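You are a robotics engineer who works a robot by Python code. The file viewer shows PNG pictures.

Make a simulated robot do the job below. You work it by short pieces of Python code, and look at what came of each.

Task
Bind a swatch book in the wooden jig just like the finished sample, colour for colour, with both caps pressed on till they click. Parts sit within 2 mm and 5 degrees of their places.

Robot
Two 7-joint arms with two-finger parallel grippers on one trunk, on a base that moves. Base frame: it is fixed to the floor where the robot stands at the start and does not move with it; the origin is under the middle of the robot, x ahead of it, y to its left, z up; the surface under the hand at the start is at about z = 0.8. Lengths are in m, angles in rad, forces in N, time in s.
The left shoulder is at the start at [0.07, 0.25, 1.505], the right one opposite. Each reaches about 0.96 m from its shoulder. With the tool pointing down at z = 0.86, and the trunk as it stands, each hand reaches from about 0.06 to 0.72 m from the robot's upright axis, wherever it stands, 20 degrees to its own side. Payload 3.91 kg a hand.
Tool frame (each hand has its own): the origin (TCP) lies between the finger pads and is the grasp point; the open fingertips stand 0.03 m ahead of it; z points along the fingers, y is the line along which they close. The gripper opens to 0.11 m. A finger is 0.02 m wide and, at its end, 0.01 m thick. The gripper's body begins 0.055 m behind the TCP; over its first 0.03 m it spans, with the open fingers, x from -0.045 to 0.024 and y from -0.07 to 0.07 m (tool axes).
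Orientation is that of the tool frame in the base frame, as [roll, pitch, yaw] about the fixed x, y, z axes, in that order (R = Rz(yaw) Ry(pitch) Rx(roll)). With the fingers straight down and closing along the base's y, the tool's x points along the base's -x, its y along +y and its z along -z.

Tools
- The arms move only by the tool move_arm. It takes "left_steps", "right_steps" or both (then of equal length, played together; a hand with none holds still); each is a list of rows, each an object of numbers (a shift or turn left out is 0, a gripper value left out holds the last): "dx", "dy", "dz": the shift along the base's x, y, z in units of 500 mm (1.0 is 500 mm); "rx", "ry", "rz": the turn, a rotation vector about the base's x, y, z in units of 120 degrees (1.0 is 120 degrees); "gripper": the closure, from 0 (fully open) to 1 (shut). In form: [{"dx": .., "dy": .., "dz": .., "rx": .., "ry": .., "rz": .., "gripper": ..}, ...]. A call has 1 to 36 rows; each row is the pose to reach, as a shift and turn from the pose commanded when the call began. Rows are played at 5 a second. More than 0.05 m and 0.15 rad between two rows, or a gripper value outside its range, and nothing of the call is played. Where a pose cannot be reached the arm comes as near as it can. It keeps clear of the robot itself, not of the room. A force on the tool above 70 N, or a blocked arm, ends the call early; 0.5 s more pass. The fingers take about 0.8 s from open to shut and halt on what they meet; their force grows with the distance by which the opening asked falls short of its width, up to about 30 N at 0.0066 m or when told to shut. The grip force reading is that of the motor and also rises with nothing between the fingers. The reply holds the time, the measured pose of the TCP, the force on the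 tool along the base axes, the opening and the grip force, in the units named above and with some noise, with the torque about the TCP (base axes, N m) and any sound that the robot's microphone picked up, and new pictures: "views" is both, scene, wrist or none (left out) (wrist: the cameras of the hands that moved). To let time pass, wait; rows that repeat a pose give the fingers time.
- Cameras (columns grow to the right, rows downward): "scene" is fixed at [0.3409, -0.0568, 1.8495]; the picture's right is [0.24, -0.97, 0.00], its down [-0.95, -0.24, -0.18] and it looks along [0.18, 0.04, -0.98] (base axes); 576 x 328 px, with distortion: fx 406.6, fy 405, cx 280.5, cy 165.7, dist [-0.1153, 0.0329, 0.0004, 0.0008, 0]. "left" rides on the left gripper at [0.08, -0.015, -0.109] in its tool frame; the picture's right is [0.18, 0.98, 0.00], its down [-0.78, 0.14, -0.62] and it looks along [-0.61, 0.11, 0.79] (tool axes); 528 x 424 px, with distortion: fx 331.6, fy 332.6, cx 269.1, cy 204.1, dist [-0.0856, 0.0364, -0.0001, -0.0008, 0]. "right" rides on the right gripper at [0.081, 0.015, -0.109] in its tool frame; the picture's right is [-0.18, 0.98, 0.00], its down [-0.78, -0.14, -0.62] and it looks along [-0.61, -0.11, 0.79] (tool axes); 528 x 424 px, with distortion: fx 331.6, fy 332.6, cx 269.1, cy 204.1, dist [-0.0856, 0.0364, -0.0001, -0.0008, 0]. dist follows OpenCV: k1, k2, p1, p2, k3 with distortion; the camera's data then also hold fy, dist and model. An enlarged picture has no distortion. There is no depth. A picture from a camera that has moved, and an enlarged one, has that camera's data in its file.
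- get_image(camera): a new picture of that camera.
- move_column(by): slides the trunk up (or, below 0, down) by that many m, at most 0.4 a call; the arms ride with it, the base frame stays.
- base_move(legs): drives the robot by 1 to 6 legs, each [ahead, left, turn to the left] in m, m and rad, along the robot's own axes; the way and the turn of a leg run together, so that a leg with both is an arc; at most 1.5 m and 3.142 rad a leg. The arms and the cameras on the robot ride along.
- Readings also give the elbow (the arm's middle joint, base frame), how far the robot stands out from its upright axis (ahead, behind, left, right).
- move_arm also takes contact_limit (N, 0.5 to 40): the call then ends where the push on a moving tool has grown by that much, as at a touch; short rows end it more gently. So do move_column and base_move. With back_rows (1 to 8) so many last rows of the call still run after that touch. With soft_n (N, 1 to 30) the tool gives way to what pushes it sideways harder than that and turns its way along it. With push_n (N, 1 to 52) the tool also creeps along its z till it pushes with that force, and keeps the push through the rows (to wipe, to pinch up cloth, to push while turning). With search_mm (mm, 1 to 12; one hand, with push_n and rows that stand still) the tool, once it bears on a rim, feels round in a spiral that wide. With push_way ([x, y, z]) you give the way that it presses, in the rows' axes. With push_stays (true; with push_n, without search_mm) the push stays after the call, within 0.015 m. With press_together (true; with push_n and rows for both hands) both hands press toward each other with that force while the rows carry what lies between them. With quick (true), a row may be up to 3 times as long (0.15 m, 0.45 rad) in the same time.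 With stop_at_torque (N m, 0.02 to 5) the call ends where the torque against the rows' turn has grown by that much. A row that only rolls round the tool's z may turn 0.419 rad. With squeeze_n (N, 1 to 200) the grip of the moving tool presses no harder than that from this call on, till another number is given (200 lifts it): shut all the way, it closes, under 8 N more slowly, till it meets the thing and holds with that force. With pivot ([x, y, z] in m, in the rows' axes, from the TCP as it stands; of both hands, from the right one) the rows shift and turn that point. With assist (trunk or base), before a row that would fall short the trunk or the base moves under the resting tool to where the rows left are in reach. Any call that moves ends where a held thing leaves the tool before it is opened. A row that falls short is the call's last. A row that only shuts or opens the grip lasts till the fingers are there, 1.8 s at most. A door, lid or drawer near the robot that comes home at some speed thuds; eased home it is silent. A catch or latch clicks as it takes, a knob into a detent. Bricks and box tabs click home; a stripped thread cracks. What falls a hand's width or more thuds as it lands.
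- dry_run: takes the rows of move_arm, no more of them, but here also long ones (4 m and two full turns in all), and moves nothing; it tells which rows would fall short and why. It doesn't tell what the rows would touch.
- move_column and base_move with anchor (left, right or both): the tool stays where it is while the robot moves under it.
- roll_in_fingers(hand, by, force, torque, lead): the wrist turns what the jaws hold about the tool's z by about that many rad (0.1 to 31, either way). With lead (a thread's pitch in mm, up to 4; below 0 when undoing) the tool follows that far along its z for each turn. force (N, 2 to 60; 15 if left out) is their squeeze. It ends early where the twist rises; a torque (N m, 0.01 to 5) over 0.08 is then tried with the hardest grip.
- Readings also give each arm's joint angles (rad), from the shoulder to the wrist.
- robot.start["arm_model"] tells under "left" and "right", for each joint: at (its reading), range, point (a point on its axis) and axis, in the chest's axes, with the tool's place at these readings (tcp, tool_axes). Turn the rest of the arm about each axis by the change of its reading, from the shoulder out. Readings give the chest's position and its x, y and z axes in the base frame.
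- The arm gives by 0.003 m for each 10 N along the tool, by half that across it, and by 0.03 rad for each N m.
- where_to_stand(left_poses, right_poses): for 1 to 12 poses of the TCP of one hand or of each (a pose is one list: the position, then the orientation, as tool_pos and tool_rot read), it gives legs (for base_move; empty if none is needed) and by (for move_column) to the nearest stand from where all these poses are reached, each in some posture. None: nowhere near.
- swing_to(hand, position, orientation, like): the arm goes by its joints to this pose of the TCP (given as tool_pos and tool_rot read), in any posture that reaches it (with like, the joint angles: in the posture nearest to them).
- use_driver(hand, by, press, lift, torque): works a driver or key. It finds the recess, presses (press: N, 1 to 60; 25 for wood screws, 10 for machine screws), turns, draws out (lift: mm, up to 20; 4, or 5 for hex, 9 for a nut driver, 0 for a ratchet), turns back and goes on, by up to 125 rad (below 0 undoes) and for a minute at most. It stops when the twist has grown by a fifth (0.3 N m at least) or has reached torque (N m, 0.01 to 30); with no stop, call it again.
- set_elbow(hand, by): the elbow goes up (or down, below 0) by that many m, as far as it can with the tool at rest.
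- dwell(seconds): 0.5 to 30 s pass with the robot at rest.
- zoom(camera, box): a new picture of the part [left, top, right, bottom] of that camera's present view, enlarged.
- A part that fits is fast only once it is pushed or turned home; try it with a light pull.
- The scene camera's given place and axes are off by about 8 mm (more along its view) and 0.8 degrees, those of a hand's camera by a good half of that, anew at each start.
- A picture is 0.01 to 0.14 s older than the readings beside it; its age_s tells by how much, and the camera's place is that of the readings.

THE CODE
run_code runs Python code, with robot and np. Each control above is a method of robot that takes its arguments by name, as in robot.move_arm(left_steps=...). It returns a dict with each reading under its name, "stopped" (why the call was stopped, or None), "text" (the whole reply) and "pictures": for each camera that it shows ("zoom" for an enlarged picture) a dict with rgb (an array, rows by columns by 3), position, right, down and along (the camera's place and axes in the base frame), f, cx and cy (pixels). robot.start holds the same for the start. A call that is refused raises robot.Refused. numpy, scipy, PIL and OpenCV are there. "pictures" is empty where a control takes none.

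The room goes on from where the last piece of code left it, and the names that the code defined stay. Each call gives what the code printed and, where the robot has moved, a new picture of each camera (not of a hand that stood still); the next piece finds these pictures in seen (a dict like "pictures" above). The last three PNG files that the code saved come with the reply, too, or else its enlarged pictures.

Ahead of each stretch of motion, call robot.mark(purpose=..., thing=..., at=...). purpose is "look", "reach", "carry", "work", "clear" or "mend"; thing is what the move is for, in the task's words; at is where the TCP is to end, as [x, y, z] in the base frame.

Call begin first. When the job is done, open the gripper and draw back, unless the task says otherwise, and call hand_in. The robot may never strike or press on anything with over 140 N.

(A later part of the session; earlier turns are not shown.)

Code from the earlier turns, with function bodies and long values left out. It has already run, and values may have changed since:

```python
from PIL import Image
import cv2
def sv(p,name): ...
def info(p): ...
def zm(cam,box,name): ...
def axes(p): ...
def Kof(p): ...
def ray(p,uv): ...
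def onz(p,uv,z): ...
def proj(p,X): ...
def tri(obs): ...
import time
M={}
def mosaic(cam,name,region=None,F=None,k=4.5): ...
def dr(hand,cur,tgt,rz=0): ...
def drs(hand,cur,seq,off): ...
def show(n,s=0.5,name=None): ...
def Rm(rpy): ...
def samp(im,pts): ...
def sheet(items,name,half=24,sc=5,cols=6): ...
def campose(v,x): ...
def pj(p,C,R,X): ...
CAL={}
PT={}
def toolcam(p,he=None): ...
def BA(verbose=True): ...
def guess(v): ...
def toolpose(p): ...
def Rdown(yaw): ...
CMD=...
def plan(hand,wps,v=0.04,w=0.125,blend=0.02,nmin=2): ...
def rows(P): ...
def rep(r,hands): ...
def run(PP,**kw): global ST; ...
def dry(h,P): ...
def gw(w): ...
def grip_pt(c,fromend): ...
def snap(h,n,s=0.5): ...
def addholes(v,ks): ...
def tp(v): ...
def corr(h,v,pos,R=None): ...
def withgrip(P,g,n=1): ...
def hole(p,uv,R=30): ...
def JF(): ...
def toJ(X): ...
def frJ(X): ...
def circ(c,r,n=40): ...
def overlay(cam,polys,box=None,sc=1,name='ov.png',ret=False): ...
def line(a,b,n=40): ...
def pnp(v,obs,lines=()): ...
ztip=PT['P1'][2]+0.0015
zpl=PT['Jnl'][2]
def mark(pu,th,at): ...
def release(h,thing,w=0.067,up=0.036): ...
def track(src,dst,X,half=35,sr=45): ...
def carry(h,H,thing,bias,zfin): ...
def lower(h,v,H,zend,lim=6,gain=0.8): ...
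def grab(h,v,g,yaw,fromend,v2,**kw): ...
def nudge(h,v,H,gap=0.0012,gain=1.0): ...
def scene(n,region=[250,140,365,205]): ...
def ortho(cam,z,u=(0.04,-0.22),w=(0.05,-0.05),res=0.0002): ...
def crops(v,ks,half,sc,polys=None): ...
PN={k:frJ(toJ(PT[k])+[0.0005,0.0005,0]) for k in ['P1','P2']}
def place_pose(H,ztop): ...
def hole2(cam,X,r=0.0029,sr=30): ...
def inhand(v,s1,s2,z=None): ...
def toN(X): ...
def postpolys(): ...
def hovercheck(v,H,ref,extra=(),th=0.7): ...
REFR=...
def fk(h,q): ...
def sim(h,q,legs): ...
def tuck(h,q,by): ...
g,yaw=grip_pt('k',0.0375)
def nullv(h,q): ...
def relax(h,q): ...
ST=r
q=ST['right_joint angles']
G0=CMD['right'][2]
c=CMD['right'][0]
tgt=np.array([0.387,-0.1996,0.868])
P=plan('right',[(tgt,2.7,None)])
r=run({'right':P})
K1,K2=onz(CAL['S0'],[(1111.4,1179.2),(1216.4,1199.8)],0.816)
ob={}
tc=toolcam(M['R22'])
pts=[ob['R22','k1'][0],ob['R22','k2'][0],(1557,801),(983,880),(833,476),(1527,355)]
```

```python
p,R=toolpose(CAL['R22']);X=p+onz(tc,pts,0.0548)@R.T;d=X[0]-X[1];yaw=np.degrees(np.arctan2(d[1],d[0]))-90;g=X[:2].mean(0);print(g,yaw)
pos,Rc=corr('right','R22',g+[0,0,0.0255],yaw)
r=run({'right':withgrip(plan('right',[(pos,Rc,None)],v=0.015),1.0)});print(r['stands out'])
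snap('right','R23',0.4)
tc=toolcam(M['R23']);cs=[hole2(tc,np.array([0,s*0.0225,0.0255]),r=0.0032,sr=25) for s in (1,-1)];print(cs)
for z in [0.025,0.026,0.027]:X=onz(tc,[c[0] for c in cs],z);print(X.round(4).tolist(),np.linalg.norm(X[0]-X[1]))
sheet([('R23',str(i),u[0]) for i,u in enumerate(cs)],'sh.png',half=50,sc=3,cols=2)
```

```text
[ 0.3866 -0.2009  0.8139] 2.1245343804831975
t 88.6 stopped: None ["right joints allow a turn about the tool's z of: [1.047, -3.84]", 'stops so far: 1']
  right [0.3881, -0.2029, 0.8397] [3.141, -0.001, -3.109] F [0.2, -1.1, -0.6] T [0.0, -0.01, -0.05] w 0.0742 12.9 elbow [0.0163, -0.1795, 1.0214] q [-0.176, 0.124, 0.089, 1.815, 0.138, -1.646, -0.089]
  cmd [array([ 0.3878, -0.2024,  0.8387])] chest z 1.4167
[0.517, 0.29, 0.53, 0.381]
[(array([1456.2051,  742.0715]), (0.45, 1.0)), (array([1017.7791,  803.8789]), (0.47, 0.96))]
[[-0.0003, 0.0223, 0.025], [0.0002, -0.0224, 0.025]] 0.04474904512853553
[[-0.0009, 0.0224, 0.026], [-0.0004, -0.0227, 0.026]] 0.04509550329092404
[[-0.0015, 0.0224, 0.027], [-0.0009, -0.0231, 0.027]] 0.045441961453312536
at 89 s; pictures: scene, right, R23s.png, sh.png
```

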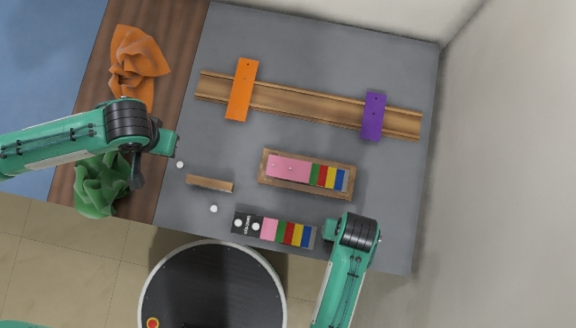

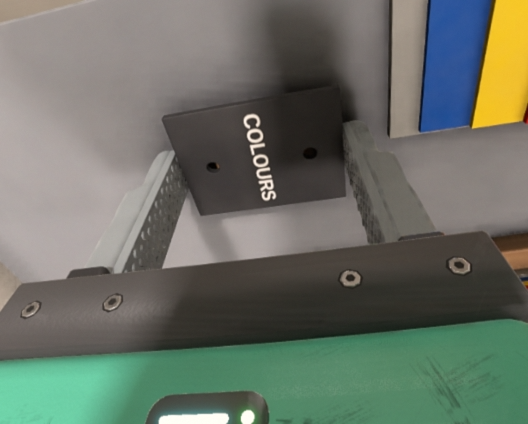

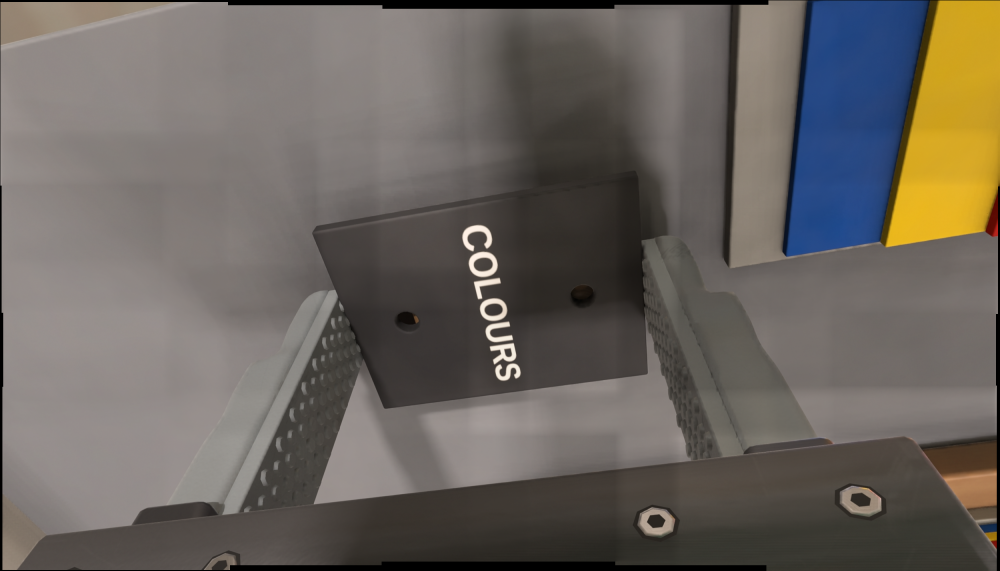

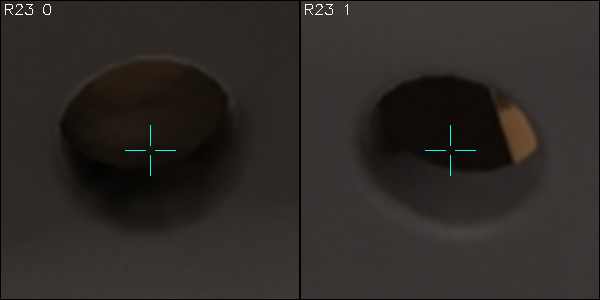

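```python
H=np.array([(-0.0005,0.0224,0.0257),(-0.0004,-0.0226,0.0257)])
scene('S4')
for k in ['P1','P2']:
    u,q=hole2(CAL['S4'],PN[k],r=0.0026,sr=3);u3,_=hole2(CAL['S3'],PN[k],r=0.0026,sr=3)
    print(k,(toJ(onz(CAL['S4'],u,PN[k][2]))*1000).round(2),(toJ(onz(CAL['S3'],u3,PN[k][2]))*1000).round(2))
obs=[(X,track(s,'R18',X,half=26)) for s,X in REFR];print([round(t[2],2) for _,t in obs]);pnp('R18',[(X,t[0]) for X,t in obs if t[2]>0.7])
for k in ['P1','P2']:
    u,q=hole2(CAL['R18'],PN[k],r=0.0026,sr=10);print(k,(toJ(onz(CAL['R18'],u,PN[k][2]))*1000).round(2))
a=crops('S4',[PN['P1'],PN['P2']],18,8);b=crops('R18',[PN['P1']-[0,0,0.006],PN['P2']-[0,0,0.006]],72,2,postpolys()+[circ([*PN[k][:2],zpl+0.0125],0.003) for k in PN])
Image.fromarray(np.hstack([a,b])).save('ov.png')
c=CMD['right'][0];sim('right',ST['right_joint angles'],[((0,0,0.05),0),((0.128,0.186,0),0),((0,0,-0.03),0)])
```

```text
P1 [ 0.77  0.53 24.45] [ 0.51  0.15 24.45]
P2 [-44.19   0.77  24.46] [-44.49   0.13  24.46]
[0.95, 0.98, 0.91, 0.84, 0.98]
pnp res [-0.6 -0.6  0.5  0.2 -0.1 -0.1 -0.   0.4  0.3  0.3] shift [ 0.6  0.   1.1 -0.2  0.1 -0.2] sd [0.2  0.18 0.19]
R18 tool [ 0.517  -0.023   0.8859] rpy deg [ 0.27 -0.6  93.07]
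P1 [ 0.56  0.51 24.45]
P2 [-44.44   0.55  24.46]
 q [-0.16  0.13  0.1   1.94  0.15 -1.78 -0.08] elbow [ 0.02  -0.183  1.023] min y -0.183
 q [ 0.17 -0.11 -0.17  1.58 -0.08 -1.77  0.14] elbow [ 0.152 -0.08   1.029] min y -0.183
 q [ 0.16 -0.11 -0.17  1.51 -0.08 -1.69  0.14] elbow [ 0.149 -0.082  1.029] min y -0.081
at 89 s; pictures: ov.png
```

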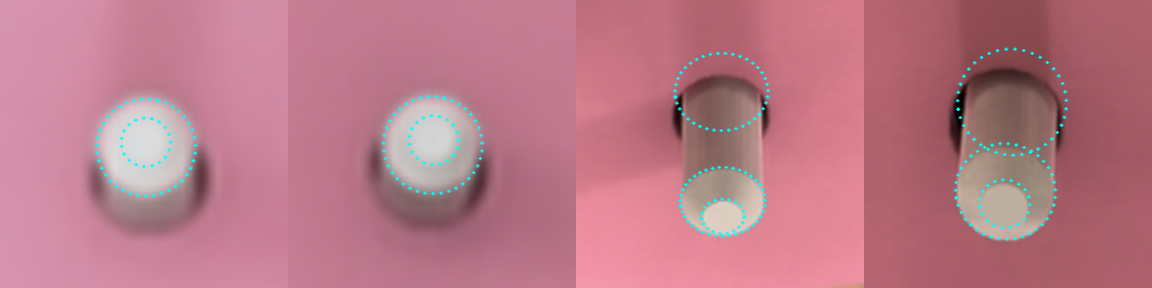

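```python
def side(v,w,name=None):
    cam=CAL[v];U,Zz=np.meshgrid(np.arange(0.025,-0.2,-0.00015),np.arange(0.022,-0.006,-0.00015))
    X=frJ(np.c_[U.ravel(),np.full(U.size,w),Zz.ravel()]);c=pj(cam,cam['position'],axes(cam),X).reshape(*U.shape,2).astype(np.float32)
    t=cv2.remap(cam['rgb'],c[...,0],c[...,1],cv2.INTER_CUBIC)
    for z in np.arange(0,0.016,0.0025):t[int((0.022-z)/0.00015),::12]=(0,255,255)
    return t
Image.fromarray(np.vstack([side(v,-0.0265) for v in ['R19','R20','R21','R22']])).save('o.png')
X=[onz(CAL['R18'],[(1112,960),(1515,908)],zpl+z) for z in (0.0125,0.015)]
for x in X:print(toJ(x),np.linalg.norm(x[0]-x[1]))
print(tri([(CAL['R18'],(1112,960)),(CAL['S4'],proj(CAL['S4'],X[0][0]))]))
Image.fromarray(ortho(CAL['S4'],0.0125)).save('o2.png')
```

```text
[[ 0.0173  0.0284  0.0124]
 [ 0.0176 -0.0271  0.0124]] 0.055475282570171904
[[ 0.0154  0.0277  0.0149]
 [ 0.0157 -0.0269  0.0149]] 0.05461120713060887
(array([0.5414, 0.0245, 0.8289]), array([0., 0.]))
at 89 s; pictures: o.png, o2.png
```

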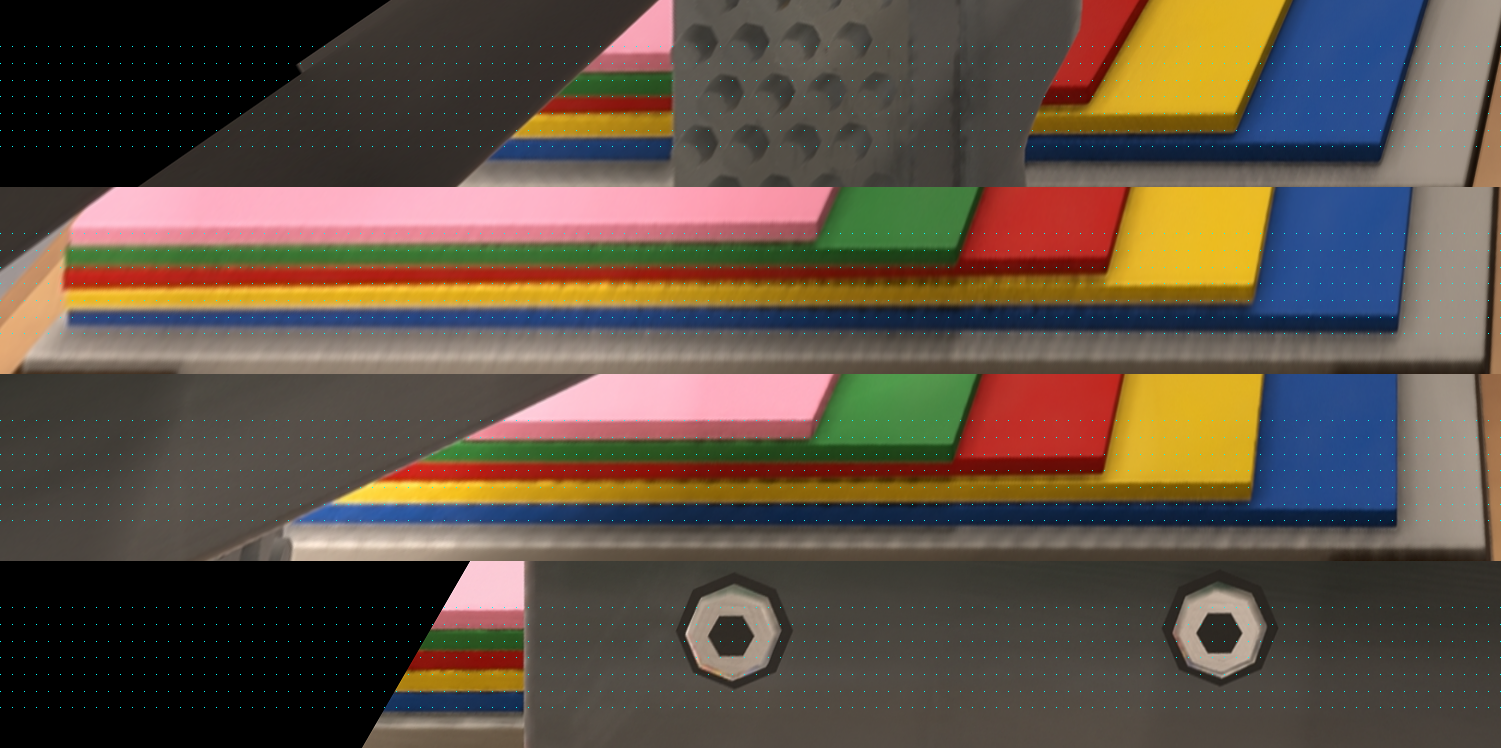

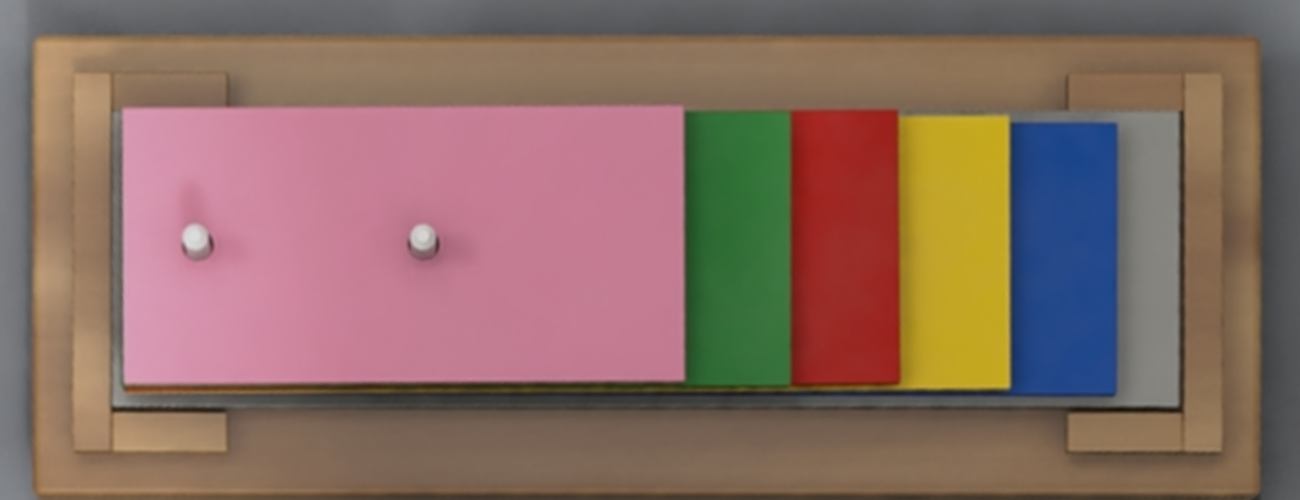

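```python
r=carry('right',H,'cover',(0,0.5,-0.5),0.862);print(r['stands out'])
snap('right','R24',0.5);CAL['R24']=guess('R24')
Image.fromarray(crops('R24',[PN['P2'],PN['P1']],70,3)).save('ov.png')
```

```text
9 every row is in reach
t 91.5 stopped: None ["right joints allow a turn about the tool's z of: [0.175, -4.014]", 'stops so far: 1']
  right [0.5151, -0.0167, 0.8726] [-3.14, 0.004, -3.091] F [-0.3, -0.1, 0.2] T [0.0, -0.01, 0.01] w 0.0741 17.9 elbow [0.1481, -0.0878, 1.0292] q [0.161, -0.099, -0.176, 1.552, -0.072, -1.721, 0.131]
  cmd [array([ 0.5148, -0.0165,  0.8725])] chest z 1.4163
[0.565, 0.29, 0.531, 0.314]
at 92 s; pictures: scene, right, R24s.png, ov.png
```

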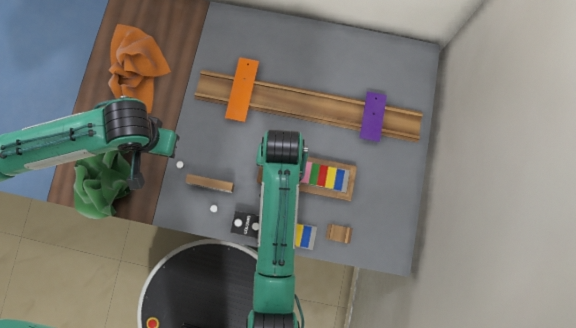

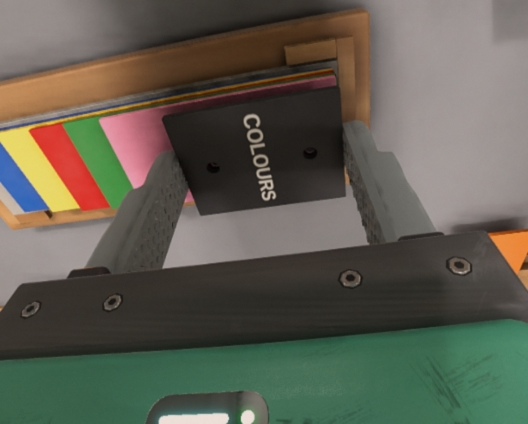

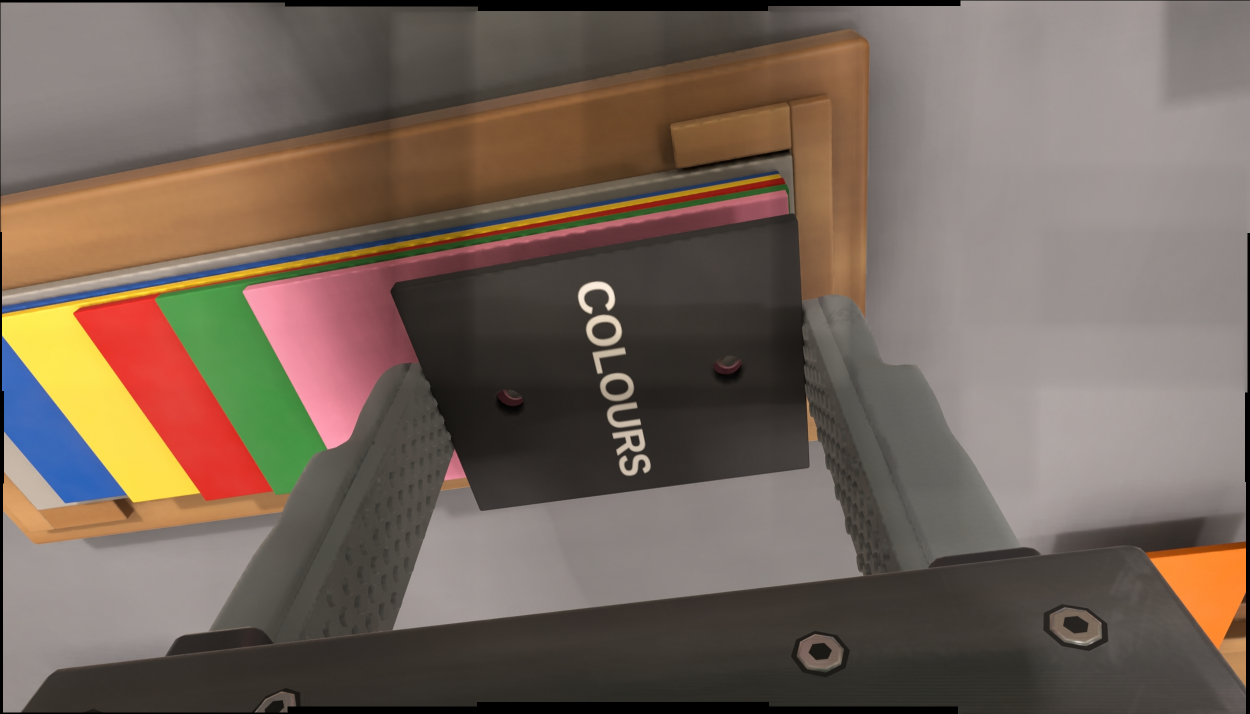

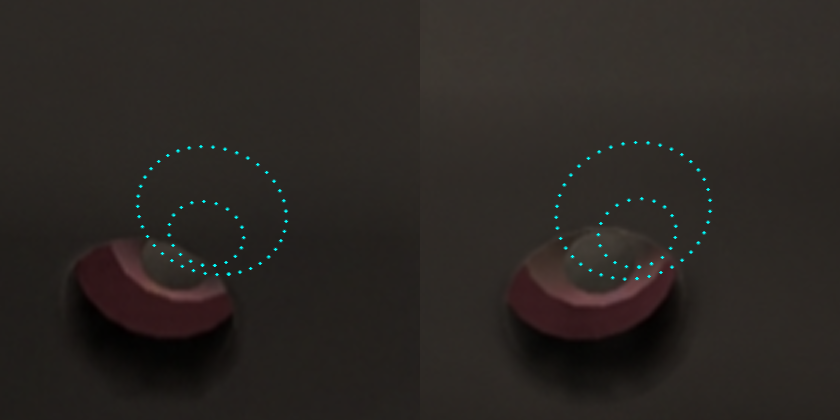

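```python
G=guess('R24');T1,T2=[PN[k]+[0,0,0.0015] for k in ['P1','P2']]
p,R=pnp('R24',[(T2,proj(G,T2)+[-9,8]),(T1,proj(G,T1)+[-11,8.7]),(frJ(toJ(PT['Jnl'])+[.0005,.0005,0]),(1585,315))])
e=toN(p+H@R.T)*1000;print(e.round(2))
e[1,0]+=45
if np.abs(e[:,:2]).max()<1.5: r=lower('right','R24',H,zpl+0.015+0.0310,gain=0.7)
```

```text
pnp res [ 1.8  1.  -0.2  1.4 -1.4 -2.4] shift [-1.3  1.1  0.5  0.2  0.3 -0.7] sd [0.17 0.13 0.26]
R24 tool [ 0.5142 -0.0164  0.8727] rpy deg [-0.14 -0.05  2.82]
[[ -0.47  -0.75  30.56]
 [-45.47  -0.59  30.67]]
t 92.7 stopped: None ["right joints allow a turn about the tool's z of: [0.175, -4.014]", 'stops so far: 1']
  right [0.5141, -0.0167, 0.8632] [-3.139, 0.0, -3.102] F [-0.3, -1.1, 4.1] T [-0.13, 0.03, -0.04] w 0.0741 17.4 elbow [0.1461, -0.0833, 1.0286] q [0.161, -0.103, -0.175, 1.524, -0.077, -1.695, 0.14]
  cmd [array([ 0.5153, -0.0162,  0.8621])] chest z 1.4164
at 93 s; pictures: scene, right
```

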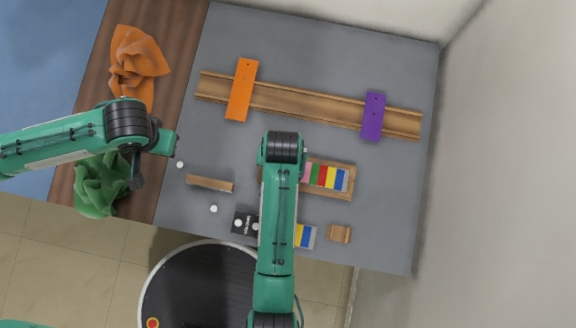

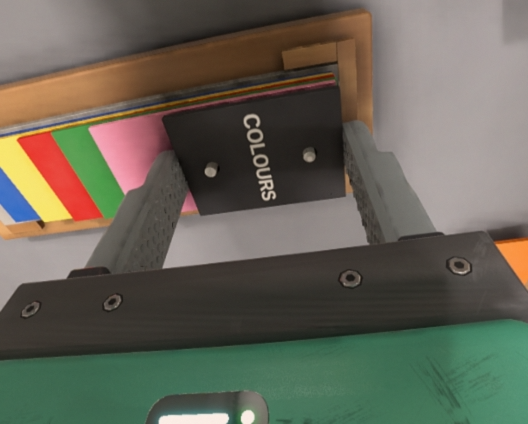

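```python
for v in ['L8','L9']:CAL[v]=guess(v)
def disc(cam,X,r,sr=20):
    E=proj(cam,circ(X,r,97)[:-1]);c=proj(cam,X);T=np.roll(E,-1,0)-np.roll(E,1,0);N=np.c_[T[:,1],-T[:,0]];N/=np.linalg.norm(N,axis=1)[:,None]
    if ((E-c)*N).sum()<0:N=-N
    o=np.maximum(0,(c-220).astype(int));im=cv2.GaussianBlur(cam['rgb'][o[1]:o[1]+440,o[0]:o[0]+440].astype(np.float32).mean(2),(0,0),0.8)
    def score(D,s):
        P=(c+(E-c)*s-o)[None]+D[:,None,:];d=samp(im,P-2*N)-samp(im,P+2*N);return np.mean(np.sign(d)*np.sqrt(np.abs(d)),axis=1)
    D=np.mgrid[-sr:sr+1,-sr:sr+1].reshape(2,-1).T.astype(float)
    b=max((score(D,s).max(),s) for s in np.arange(0.88,1.1,0.015));d=D[score(D,b[1]).argmax()]
    D=d+np.mgrid[-8:9,-8:9].reshape(2,-1).T*0.2
    b=max((score(D,s).max(),s) for s in b[1]+np.arange(-0.015,0.016,0.003));d=D[score(D,b[1]).argmax()]
    return c+d,round(b[1]*r,5),round(b[0],1)
A=onz(CAL['S0'],(198,771.5),0.81);o={v:disc(CAL[v],A,0.01) for v in ['S0','L8','L9']};print(o)
A,res=tri([(CAL[v],o[v][0]) for v in o]);print(A,res)
Sc=np.array([0.3539,0.0107,0.8295]);o2={v:disc(CAL[v],Sc,0.01) for v in ['S0','L5','L6','R20']};print(o2);Sc,res=tri([(CAL[v],o2[v][0]) for v in ['S0','L5','L6']]);print(Sc,res)
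Xa=onz(CAL['L8'],o['L8'][0],A[2]);Xs=onz(CAL['L5'],o2['L5'][0],Sc[2])
Image.fromarray(np.hstack([crops('L8',[Xa-[0,0,0.005]],110,3,[circ(Xa,0.01,60),circ(Xa-[0,0,0.010],0.01,60)]),crops('L5',[Xs-[0,0,0.005]],110,3,[circ(Xs,0.01,60),circ(Xs-[0,0,0.010],0.01,60)])])).save('ov.png')
sim('right',ST['right_joint angles'],[((0,0,0.03),0),((0.075,-0.235,0.03),0)])
q=sim('left',ST['left_joint angles'],[((0,0,-0.14),0),((0,0,-0.03),0),((0,0,0.05),0),((0.052,-0.24,0),0),((0,0,-0.02),0),((-0.14,0.12,0.03),0),((0,0,-0.06),0),((0,0,0.06),0),((0.142,-0.166,0),0)])
```

```text
{'S0': (array([197.8, 771.1]), np.float64(0.00898), np.float64(10.0)), 'L8': (array([1278.6712,  589.4179]), np.float64(0.00895), np.float64(9.0)), 'L9': (array([1281.9115,  384.5124]), np.float64(0.00895), np.float64(9.8))}
[0.4625 0.2448 0.8104] [0.0005 0.0009 0.0003]
{'S0': (array([ 657.1798, 1145.1339]), np.float64(0.00916), np.float64(12.4)), 'L5': (array([2247.6391, 1241.192 ]), np.float64(0.0091), np.float64(10.6)), 'L6': (array([2266.6241, 1239.5463]), np.float64(0.0091), np.float64(10.6)), 'R20': (array([2102.4546,  811.1697]), np.float64(0.0091), np.float64(10.7))}
[0.3542 0.0108 0.8326] [0.0001 0.     0.0001]
 q [ 0.17 -0.11 -0.18  1.59 -0.08 -1.77  0.14] elbow [ 0.153 -0.081  1.029] min y -0.083
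 q [ 0.36  0.19  0.08  1.4   0.15 -1.78 -0.15] elbow [ 0.225 -0.206  1.058] min y -0.204
 q [ 0.56  0.52 -1.2   1.68  0.7  -1.45  1.09] elbow [0.262 0.555 1.119] min y 0.555
 q [ 0.54  0.5  -1.21  1.6   0.68 -1.39  1.06] elbow [0.257 0.547 1.111] min y 0.547
 q [ 0.57  0.53 -1.19  1.72  0.72 -1.49  1.1 ] elbow [0.265 0.559 1.124] min y 0.547
 q [ 0.72 -0.06 -1.25  1.16  0.65 -1.5   1.15] elbow [0.333 0.329 1.122] min y 0.334
 q [ 0.71 -0.07 -1.26  1.11  0.64 -1.45  1.14] elbow [0.329 0.324 1.119] min y 0.324
 q [ 0.52  0.32 -1.31  1.81  0.58 -1.63  1.35] elbow [0.262 0.481 1.085] min y 0.324
 q [ 0.48  0.3  -1.34  1.66  0.53 -1.5   1.31] elbow [0.249 0.474 1.076] min y 0.474
 q [ 0.52  0.32 -1.31  1.81  0.58 -1.63  1.35] elbow [0.262 0.481 1.085] min y 0.474
 q [ 0.75 -0.17 -1.25  1.04  0.64 -1.5   1.16] elbow [0.336 0.285 1.135] min y 0.289
at 93 s; pictures: ov.png
```

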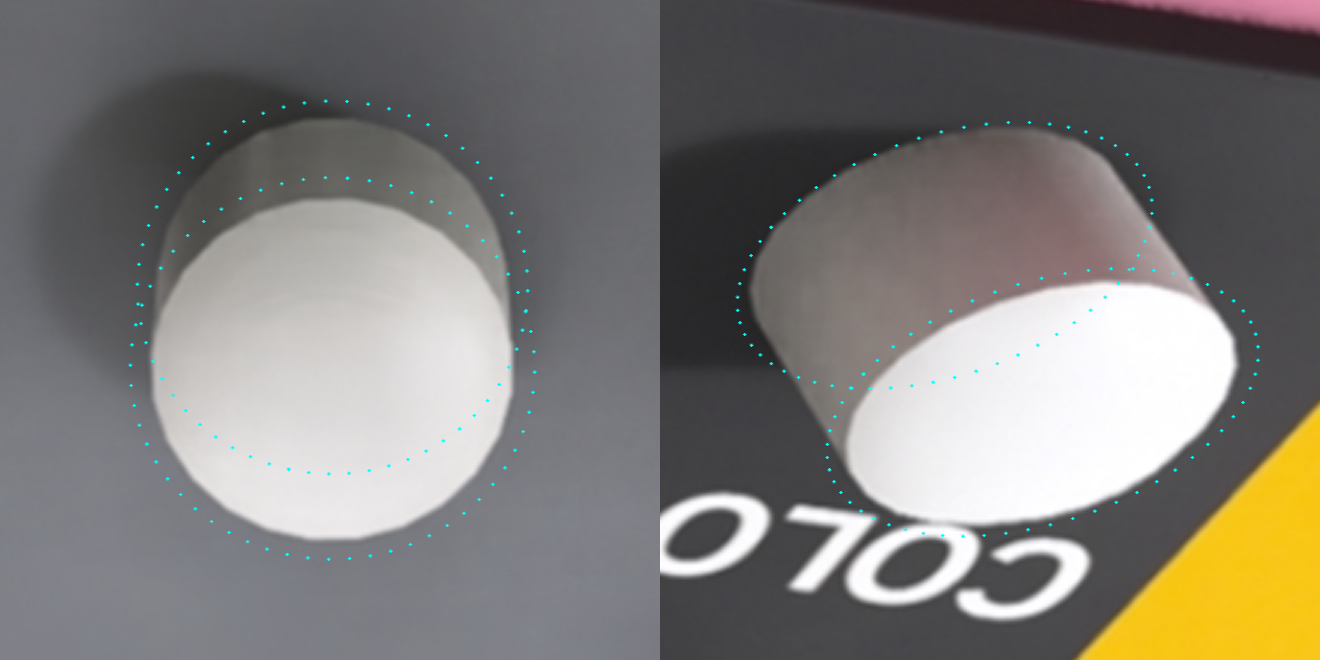

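```python
c=CMD['right'][0];mark('clear','cover',c+[0,0,0.03]);G0=gw(0.086)
run({'right':np.array([[0,0,0.001,0,0,0,G0],[0,0,0.003,0,0,0,G0],[0,0,0.014,0,0,0,G0],[0,0,0.03,0,0,0,G0]])})
snap('right','R25',0.4)
PR=plan('right',[([0.60,-0.25,0.915],None,None)])
PL=plan('left',[([A[0]+0.0012,A[1]+0.0003,0.856],2.5,gw(0.032))],nmin=len(PR))
t=robot.dry_run(left_steps=rows(PL),right_steps=rows(PR))['text'];print(len(PL),t);assert t.startswith('every')
mark('reach','first cap',[A[0],A[1],0.8345])
r=run({'right':PR,'left':PL});print(r['stands out']);snap('left','L10',0.4)
scene('S5');Image.fromarray(ortho(CAL['S5'],0.018)).save('o2.png')
```

```text
t 93.9 stopped: None ["right joints allow a turn about the tool's z of: [0.175, -4.014]", 'stops so far: 1']
  right [0.5166, -0.0165, 0.893] [3.138, 0.002, -3.101] F [0.4, 0.4, -0.9] T [0.03, 0.03, 0.0] w 0.086 0.1 elbow [0.1514, -0.0849, 1.027] q [0.168, -0.105, -0.175, 1.593, -0.072, -1.773, 0.134]
  cmd [array([ 0.5153, -0.0162,  0.8921])] chest z 1.4163
9 every row is in reach
t 96.8 stopped: None ["left joints allow a turn about the tool's z of: [4.712, -2.793]", "right joints allow a turn about the tool's z of: [2.793, -3.316]", 'stops so far: 1']
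  right [0.6012, -0.2483, 0.9154] [-3.138, -0.001, -3.102] F [0.1, 0.0, -1.2] T [0.01, -0.02, 0.0] w 0.086 0.0 elbow [0.2334, -0.2051, 1.0603] q [0.386, 0.194, 0.065, 1.353, 0.154, -1.749, -0.147]
  left [0.4628, 0.2456, 0.8582] [3.14, 0.007, -3.095] F [0.2, 0.8, -0.1] T [-0.01, -0.04, 0.02] w 0.0313 0.1 elbow [0.2557, 0.5512, 1.1109] q [0.541, 0.506, -1.183, 1.651, 0.684, -1.438, 1.068]
  cmd [array([ 0.6  , -0.25 ,  0.915]), array([0.4637, 0.2451, 0.856 ])] chest z 1.4158
[0.65, 0.29, 0.509, 0.429]
at 97 s; pictures: scene, right, left, R25s.png, L10s.png, o2.png
```

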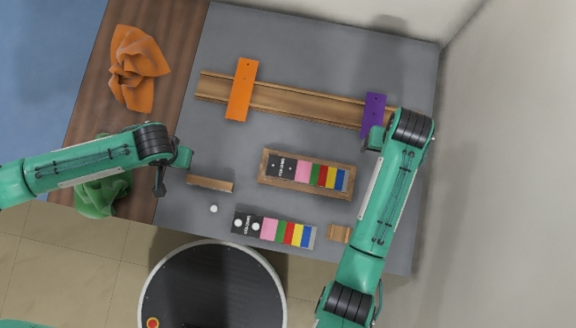

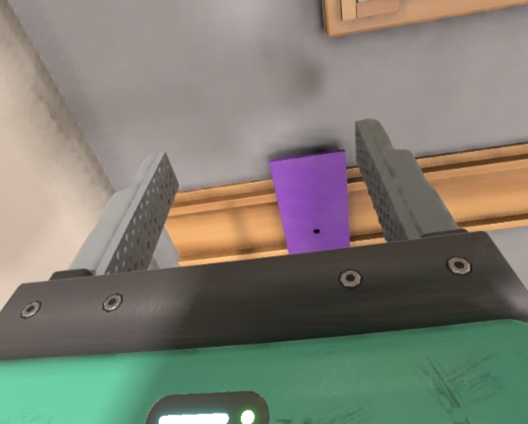

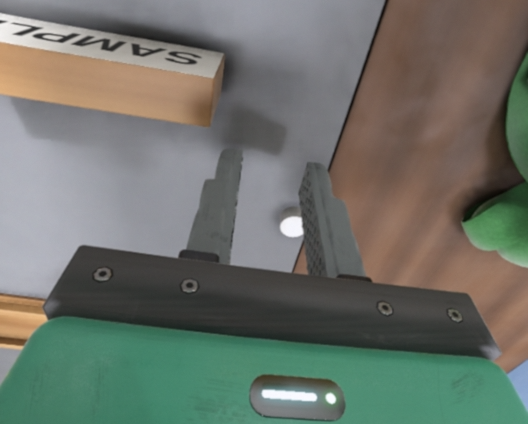

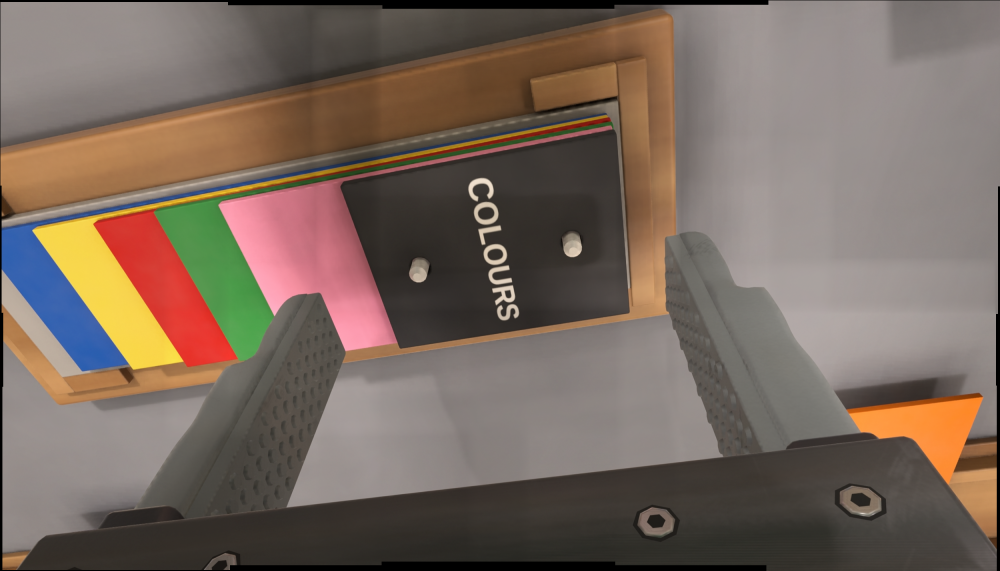

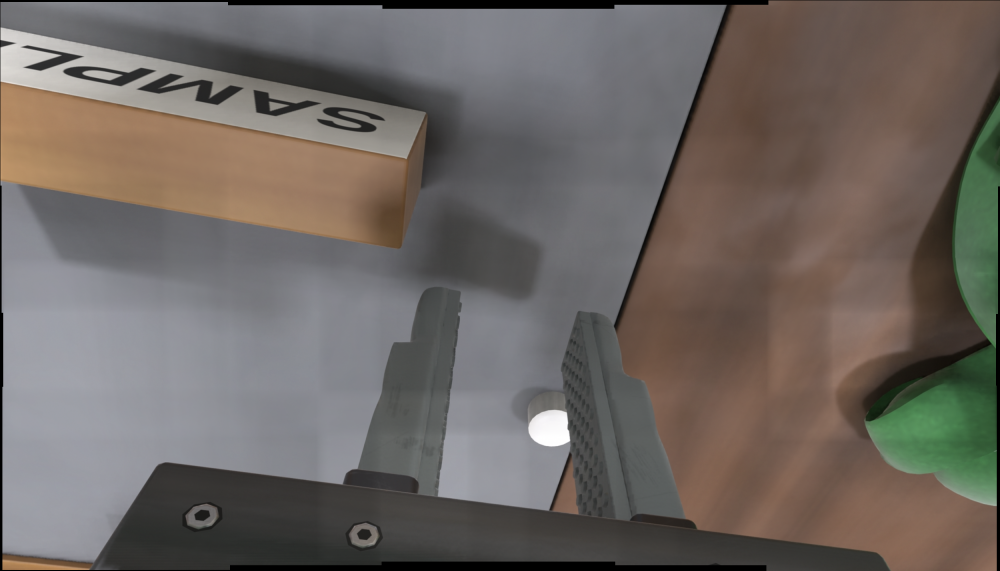

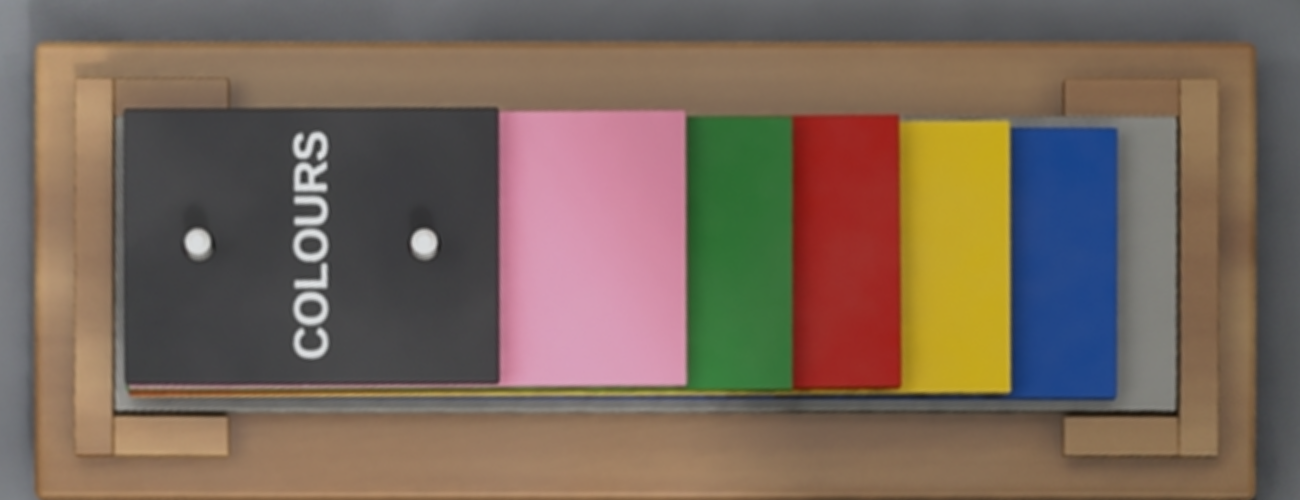

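```python
CAL['L10']=guess('L10');tp('L10')
print('expected px',proj(CAL['L10'],A),'now',onz(CAL['L10'],(1380,1068),A[2]),'was',A)
print('sign corner L8/L10',onz(CAL['L8'],(1057,461),0.8376),onz(CAL['L10'],(1003,619),0.8376))
print('table seam',onz(CAL['L10'],[(1820,15),(1385,1270)],0.80))
zm('left',[250,185,335,253],'a');zm('scene',[130,120,250,225],'b')
time.sleep(2);zm('left',[250,185,335,253],'c')
```

```text
L10 tool [0.465  0.2441 0.8569] rpy deg [ 0.06 -0.31  2.63]
expected px [1292.7652  733.6791] now [0.5125 0.2699 0.8104] was [0.4625 0.2448 0.8104]
sign corner L8/L10 [0.4404 0.211  0.8376] [0.442  0.2112 0.8376]
table seam [[0.3804 0.2771 0.8   ]
 [0.5664 0.2865 0.8   ]]
at 97 s; pictures: a.png, b.png, c.png
```

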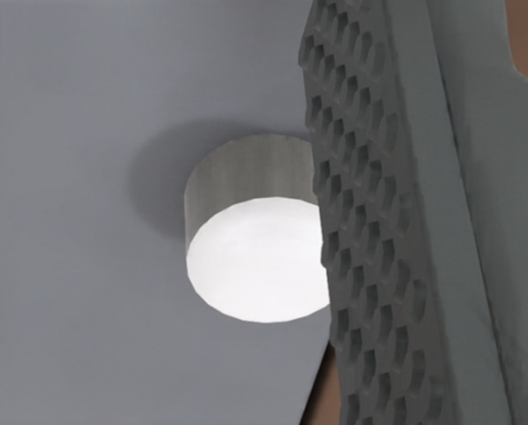

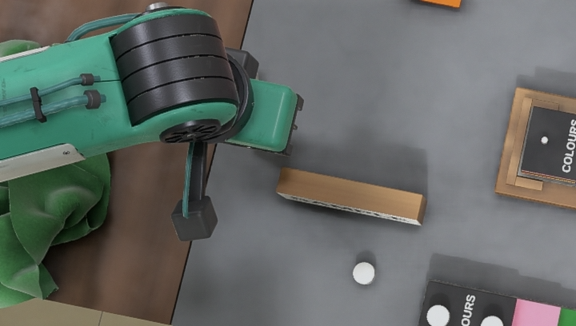

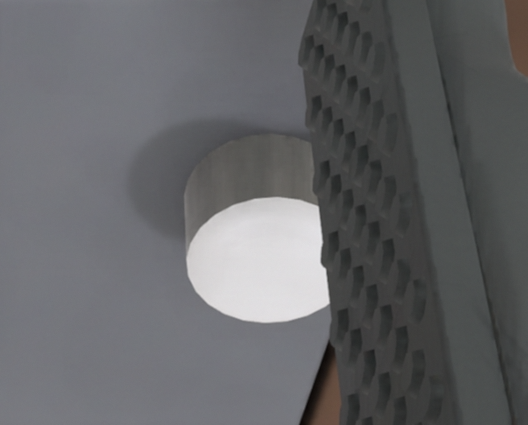

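```python
A2=onz(CAL['L10'],(1380,1068),A[2]);o=disc(CAL['L10'],A2,0.009,sr=10);print(o);A2=onz(CAL['L10'],o[0],A[2]);print(A2)
pos,Rc=corr('left','L10',[A2[0],A2[1],0.851],2.5)
mark('reach','first cap',[A2[0],A2[1],0.8345])
run({'left':plan('left',[(pos,Rc,None)],v=0.03)});snap('left','L11',0.3);CAL['L11']=guess('L11');p,R=tp('L11')
o=disc(CAL['L11'],A2,0.009,sr=30);print(o);A3=onz(CAL['L11'],o[0],A[2]);print(A3,'in tool',R.T@(A3-p))
```

```text
(array([1382.4, 1071.2]), np.float64(0.00886), np.float64(7.6))
[0.513  0.2704 0.8104]
t 97.9 stopped: None ["left joints allow a turn about the tool's z of: [4.363, -2.793]", 'stops so far: 1']
  left [0.5107, 0.2722, 0.8527] [3.14, -0.003, -3.097] F [0.4, 0.3, 0.1] T [0.01, 0.01, -0.02] w 0.0313 0.0 elbow [0.2759, 0.5499, 1.1234] q [0.602, 0.506, -1.161, 1.518, 0.761, -1.391, 0.953]
  cmd [array([0.5117, 0.2713, 0.8501])] chest z 1.4174
L11 tool [0.512  0.2723 0.8527] rpy deg [0.03 0.31 2.6 ]
(array([1273.1241,  772.3238]), np.float64(0.00892), np.float64(6.4))
[0.5123 0.2713 0.8104] in tool [-0.0006 -0.001   0.0423]
at 98 s; pictures: scene, left, L11s.png
```

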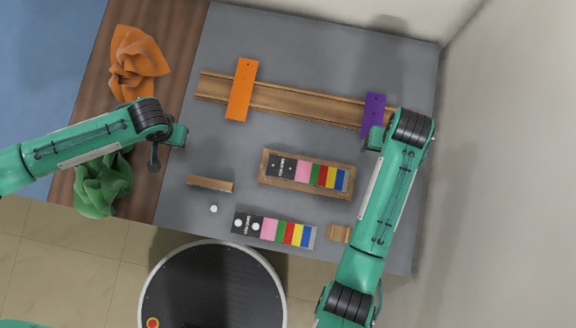

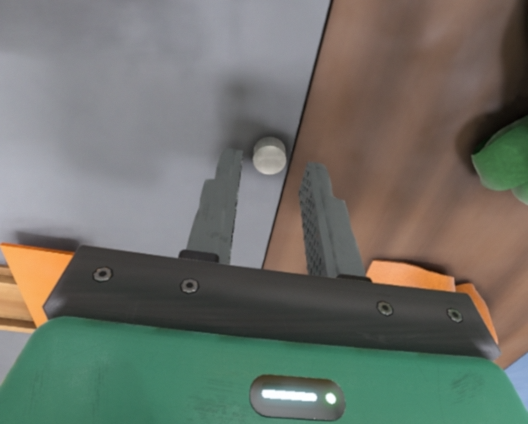

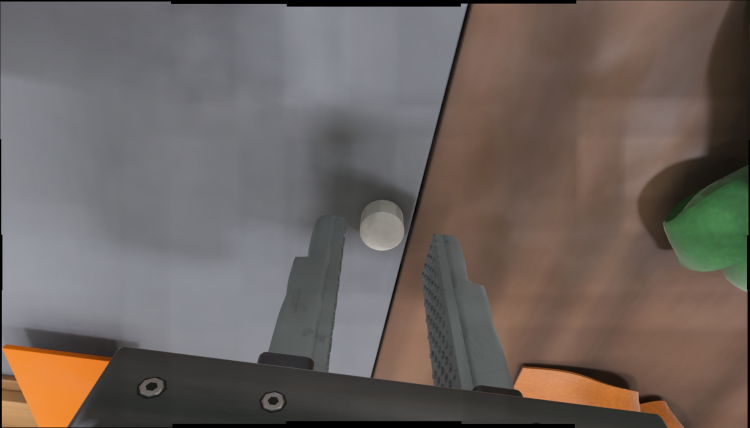

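```python
pos,Rc=corr('left','L11',[A3[0]+0.0003,A3[1],A[2]+0.0233],2.5)
run({'left':withgrip(plan('left',[(pos,Rc,None)],v=0.012),1.0)},squeeze_n=200)
snap('left','L12',0.3);CAL['L12']=guess('L12');p,R=tp('L12')
def capinhand(v,z0=0.024):
    tc=toolcam(M[v]);o=disc(tc,np.array([0,0,z0]),0.009,sr=25);X=onz(tc,o[0],z0);o=disc(tc,X,0.009,sr=4)
    z=tc['position'][2]+(z0-tc['position'][2])*0.009/o[1];X=onz(tc,o[0],z);print(o,'cap top in tool',X)
    c=proj(tc,X+[0,0,0.005]).astype(int);overlay(tc,[circ(X,0.009,60),circ(X+[0,0,0.011],0.009,60)],[c[0]-170,c[1]-150,c[0]+170,c[1]+150],2,name='ih.png')
    return X,o[0]
CH,cu=capinhand('L12');print('by height',p[2]-A[2])
```

```text
t 99.5 stopped: None ["left joints allow a turn about the tool's z of: [4.363, -2.793]", 'stops so far: 1']
  left [0.5108, 0.2705, 0.8332] [-3.138, 0.002, -3.104] F [0.1, 0.1, 2.7] T [0.03, -0.03, -0.01] w 0.0167 30.0 elbow [0.2725, 0.5446, 1.1218] q [0.586, 0.485, -1.168, 1.468, 0.744, -1.347, 0.932]
  cmd [array([0.5124, 0.2703, 0.8312])] chest z 1.4174
L12 tool [0.511  0.2713 0.8328] rpy deg [-0.23 -0.04  2.2 ]
(array([1279.1263,  870.3477]), np.float64(0.00892), np.float64(2.6)) cap top in tool [-0.003   0.0001  0.0252]
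by height 0.022400046464787327
at 100 s; pictures: scene, left, L12s.png, ih.png
```

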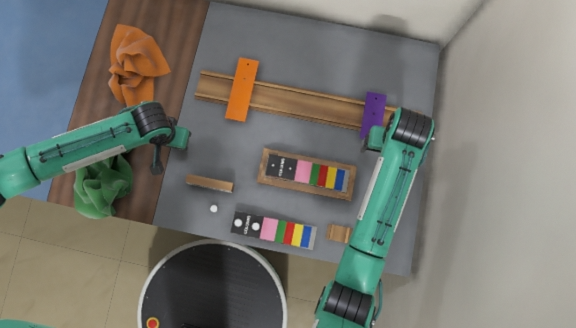

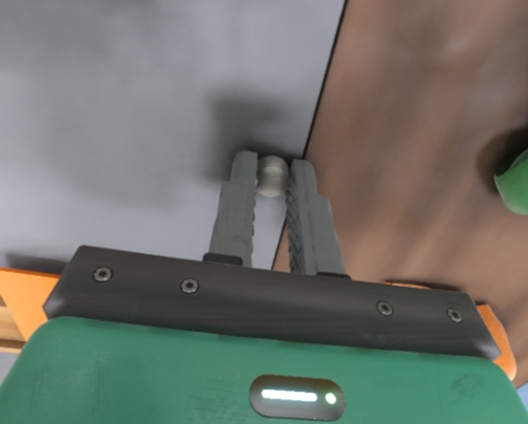

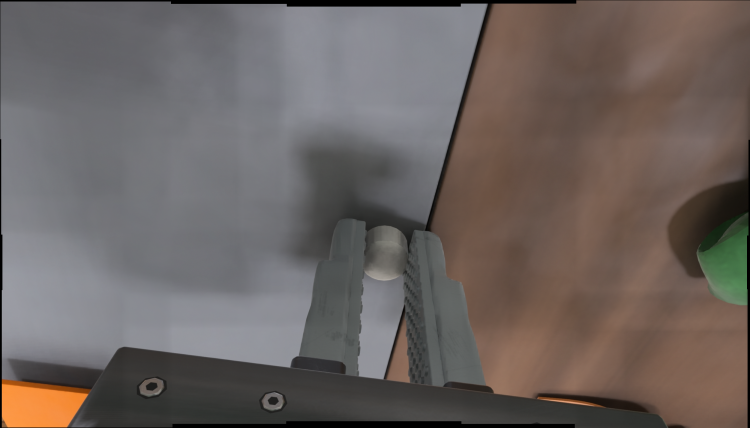

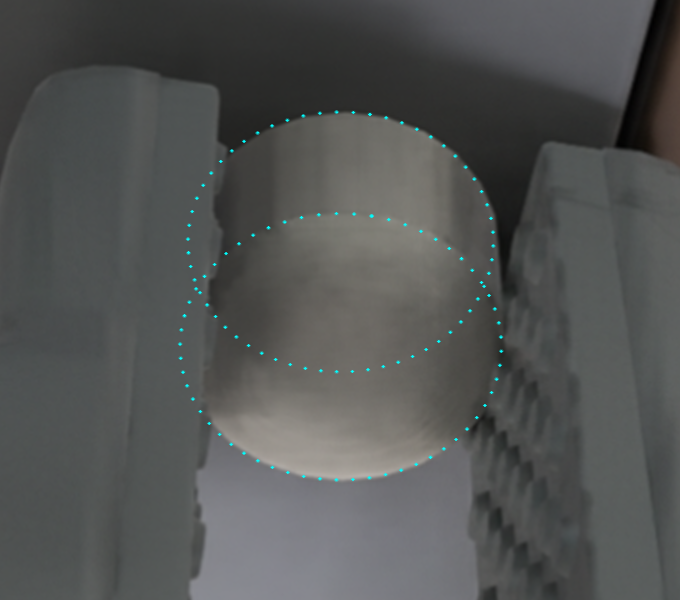

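```python
CH=onz(toolcam(M['L12']),cu,0.0237);print(CH)
def postnow(v):
    for k in ['P1','P2']:
        u=disc(CAL[v],PN[k],0.0026,sr=3);print(k,u,(toJ(onz(CAL[v],u[0],PN[k][2]))*1000).round(2))
postnow('S4');postnow('S5')
G=guess('R25');ob=[(PN[k],hole2(G,PN[k],r=0.0026,sr=20)[0]) for k in PN]+[(frJ(toJ(PT['Jnl'])+[.0005,.0005,0]),(1542,255))]
print(ob);pnp('R25',ob)
zc=zpl+0.018
Image.fromarray(crops('R25',[PN['P1'],PN['P2'],PT['Jnl']],50,3,postpolys()+[circ([*PN[k][:2],zc],0.0031) for k in PN]+[circ(ob[2][0],0.0002,4)])).save('ov.png')
def capcarry(k,CH,thing,bias):
    t=PN[k].copy();t[2]=ztip+0.011+0.003;pp=t-Rdown(2.5)@CH-np.array(bias)/1000
    c=CMD['left'][0];d=pp-c;d[2]=0;d/=np.linalg.norm(d)
    return pp,c,d
pp,c,d=capcarry('P1',CH,'first cap',(-1.3,0,1.2))
P=plan('left',[(c+[0,0,0.03],None,None),(np.r_[(c+0.04*d)[:2],0.892],None,None),(pp-0.012*d+[0,0,0.013],2.5,None),(pp,None,None)],blend=0.012);dry('left',P)
mark('carry','first cap',pp-[0,0,0.01])
run({'left':P});snap('left','L13',0.5)
```

```text
[-0.002  -0.0001  0.0237]
P1 (array([141.0111, 151.759 ]), np.float64(0.00233), np.float64(7.7)) [ 0.55  0.32 24.45]
P2 (array([245.4497, 172.2705]), np.float64(0.0023), np.float64(7.8)) [-44.36   0.37  24.46]
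P1 (array([141.8111, 151.759 ]), np.float64(0.00258), np.float64(11.6)) [ 0.22  0.38 24.45]
P2 (array([246.2497, 172.4705]), np.float64(0.00262), np.float64(11.8)) [-44.7    0.35  24.46]
[(array([0.5143, 0.0065, 0.8409]), array([1431.7181,  621.4995])), (array([ 0.5163, -0.0386,  0.8409]), array([1044.3266,  685.881 ])), (array([0.4835, 0.023 , 0.8164]), (1542, 255))]
pnp res [-0.8  0.5  1.1  0.5 -0.2 -1.1] shift [-0.6  1.  -0.2  0.1  0.2 -0.2] sd [0.18 0.14 0.32]
R25 tool [ 0.5147 -0.0155  0.8928] rpy deg [ 0.18 -0.12  2.27]
10 rows; every row is in reach
t 101.9 stopped: None ["left joints allow a turn about the tool's z of: [4.363, -1.92]", 'stops so far: 1']
  left [0.5121, 0.0057, 0.8797] [-3.14, 0.001, -3.102] F [-0.8, -0.3, -0.1] T [0.0, -0.01, 0.01] w 0.0167 30.0 elbow [0.332, 0.3313, 1.1183] q [0.709, -0.058, -1.246, 1.15, 0.648, -1.485, 1.138]
  cmd [array([0.5136, 0.0064, 0.8788])] chest z 1.4154
at 102 s; pictures: scene, left, ov.png, L13s.png
```

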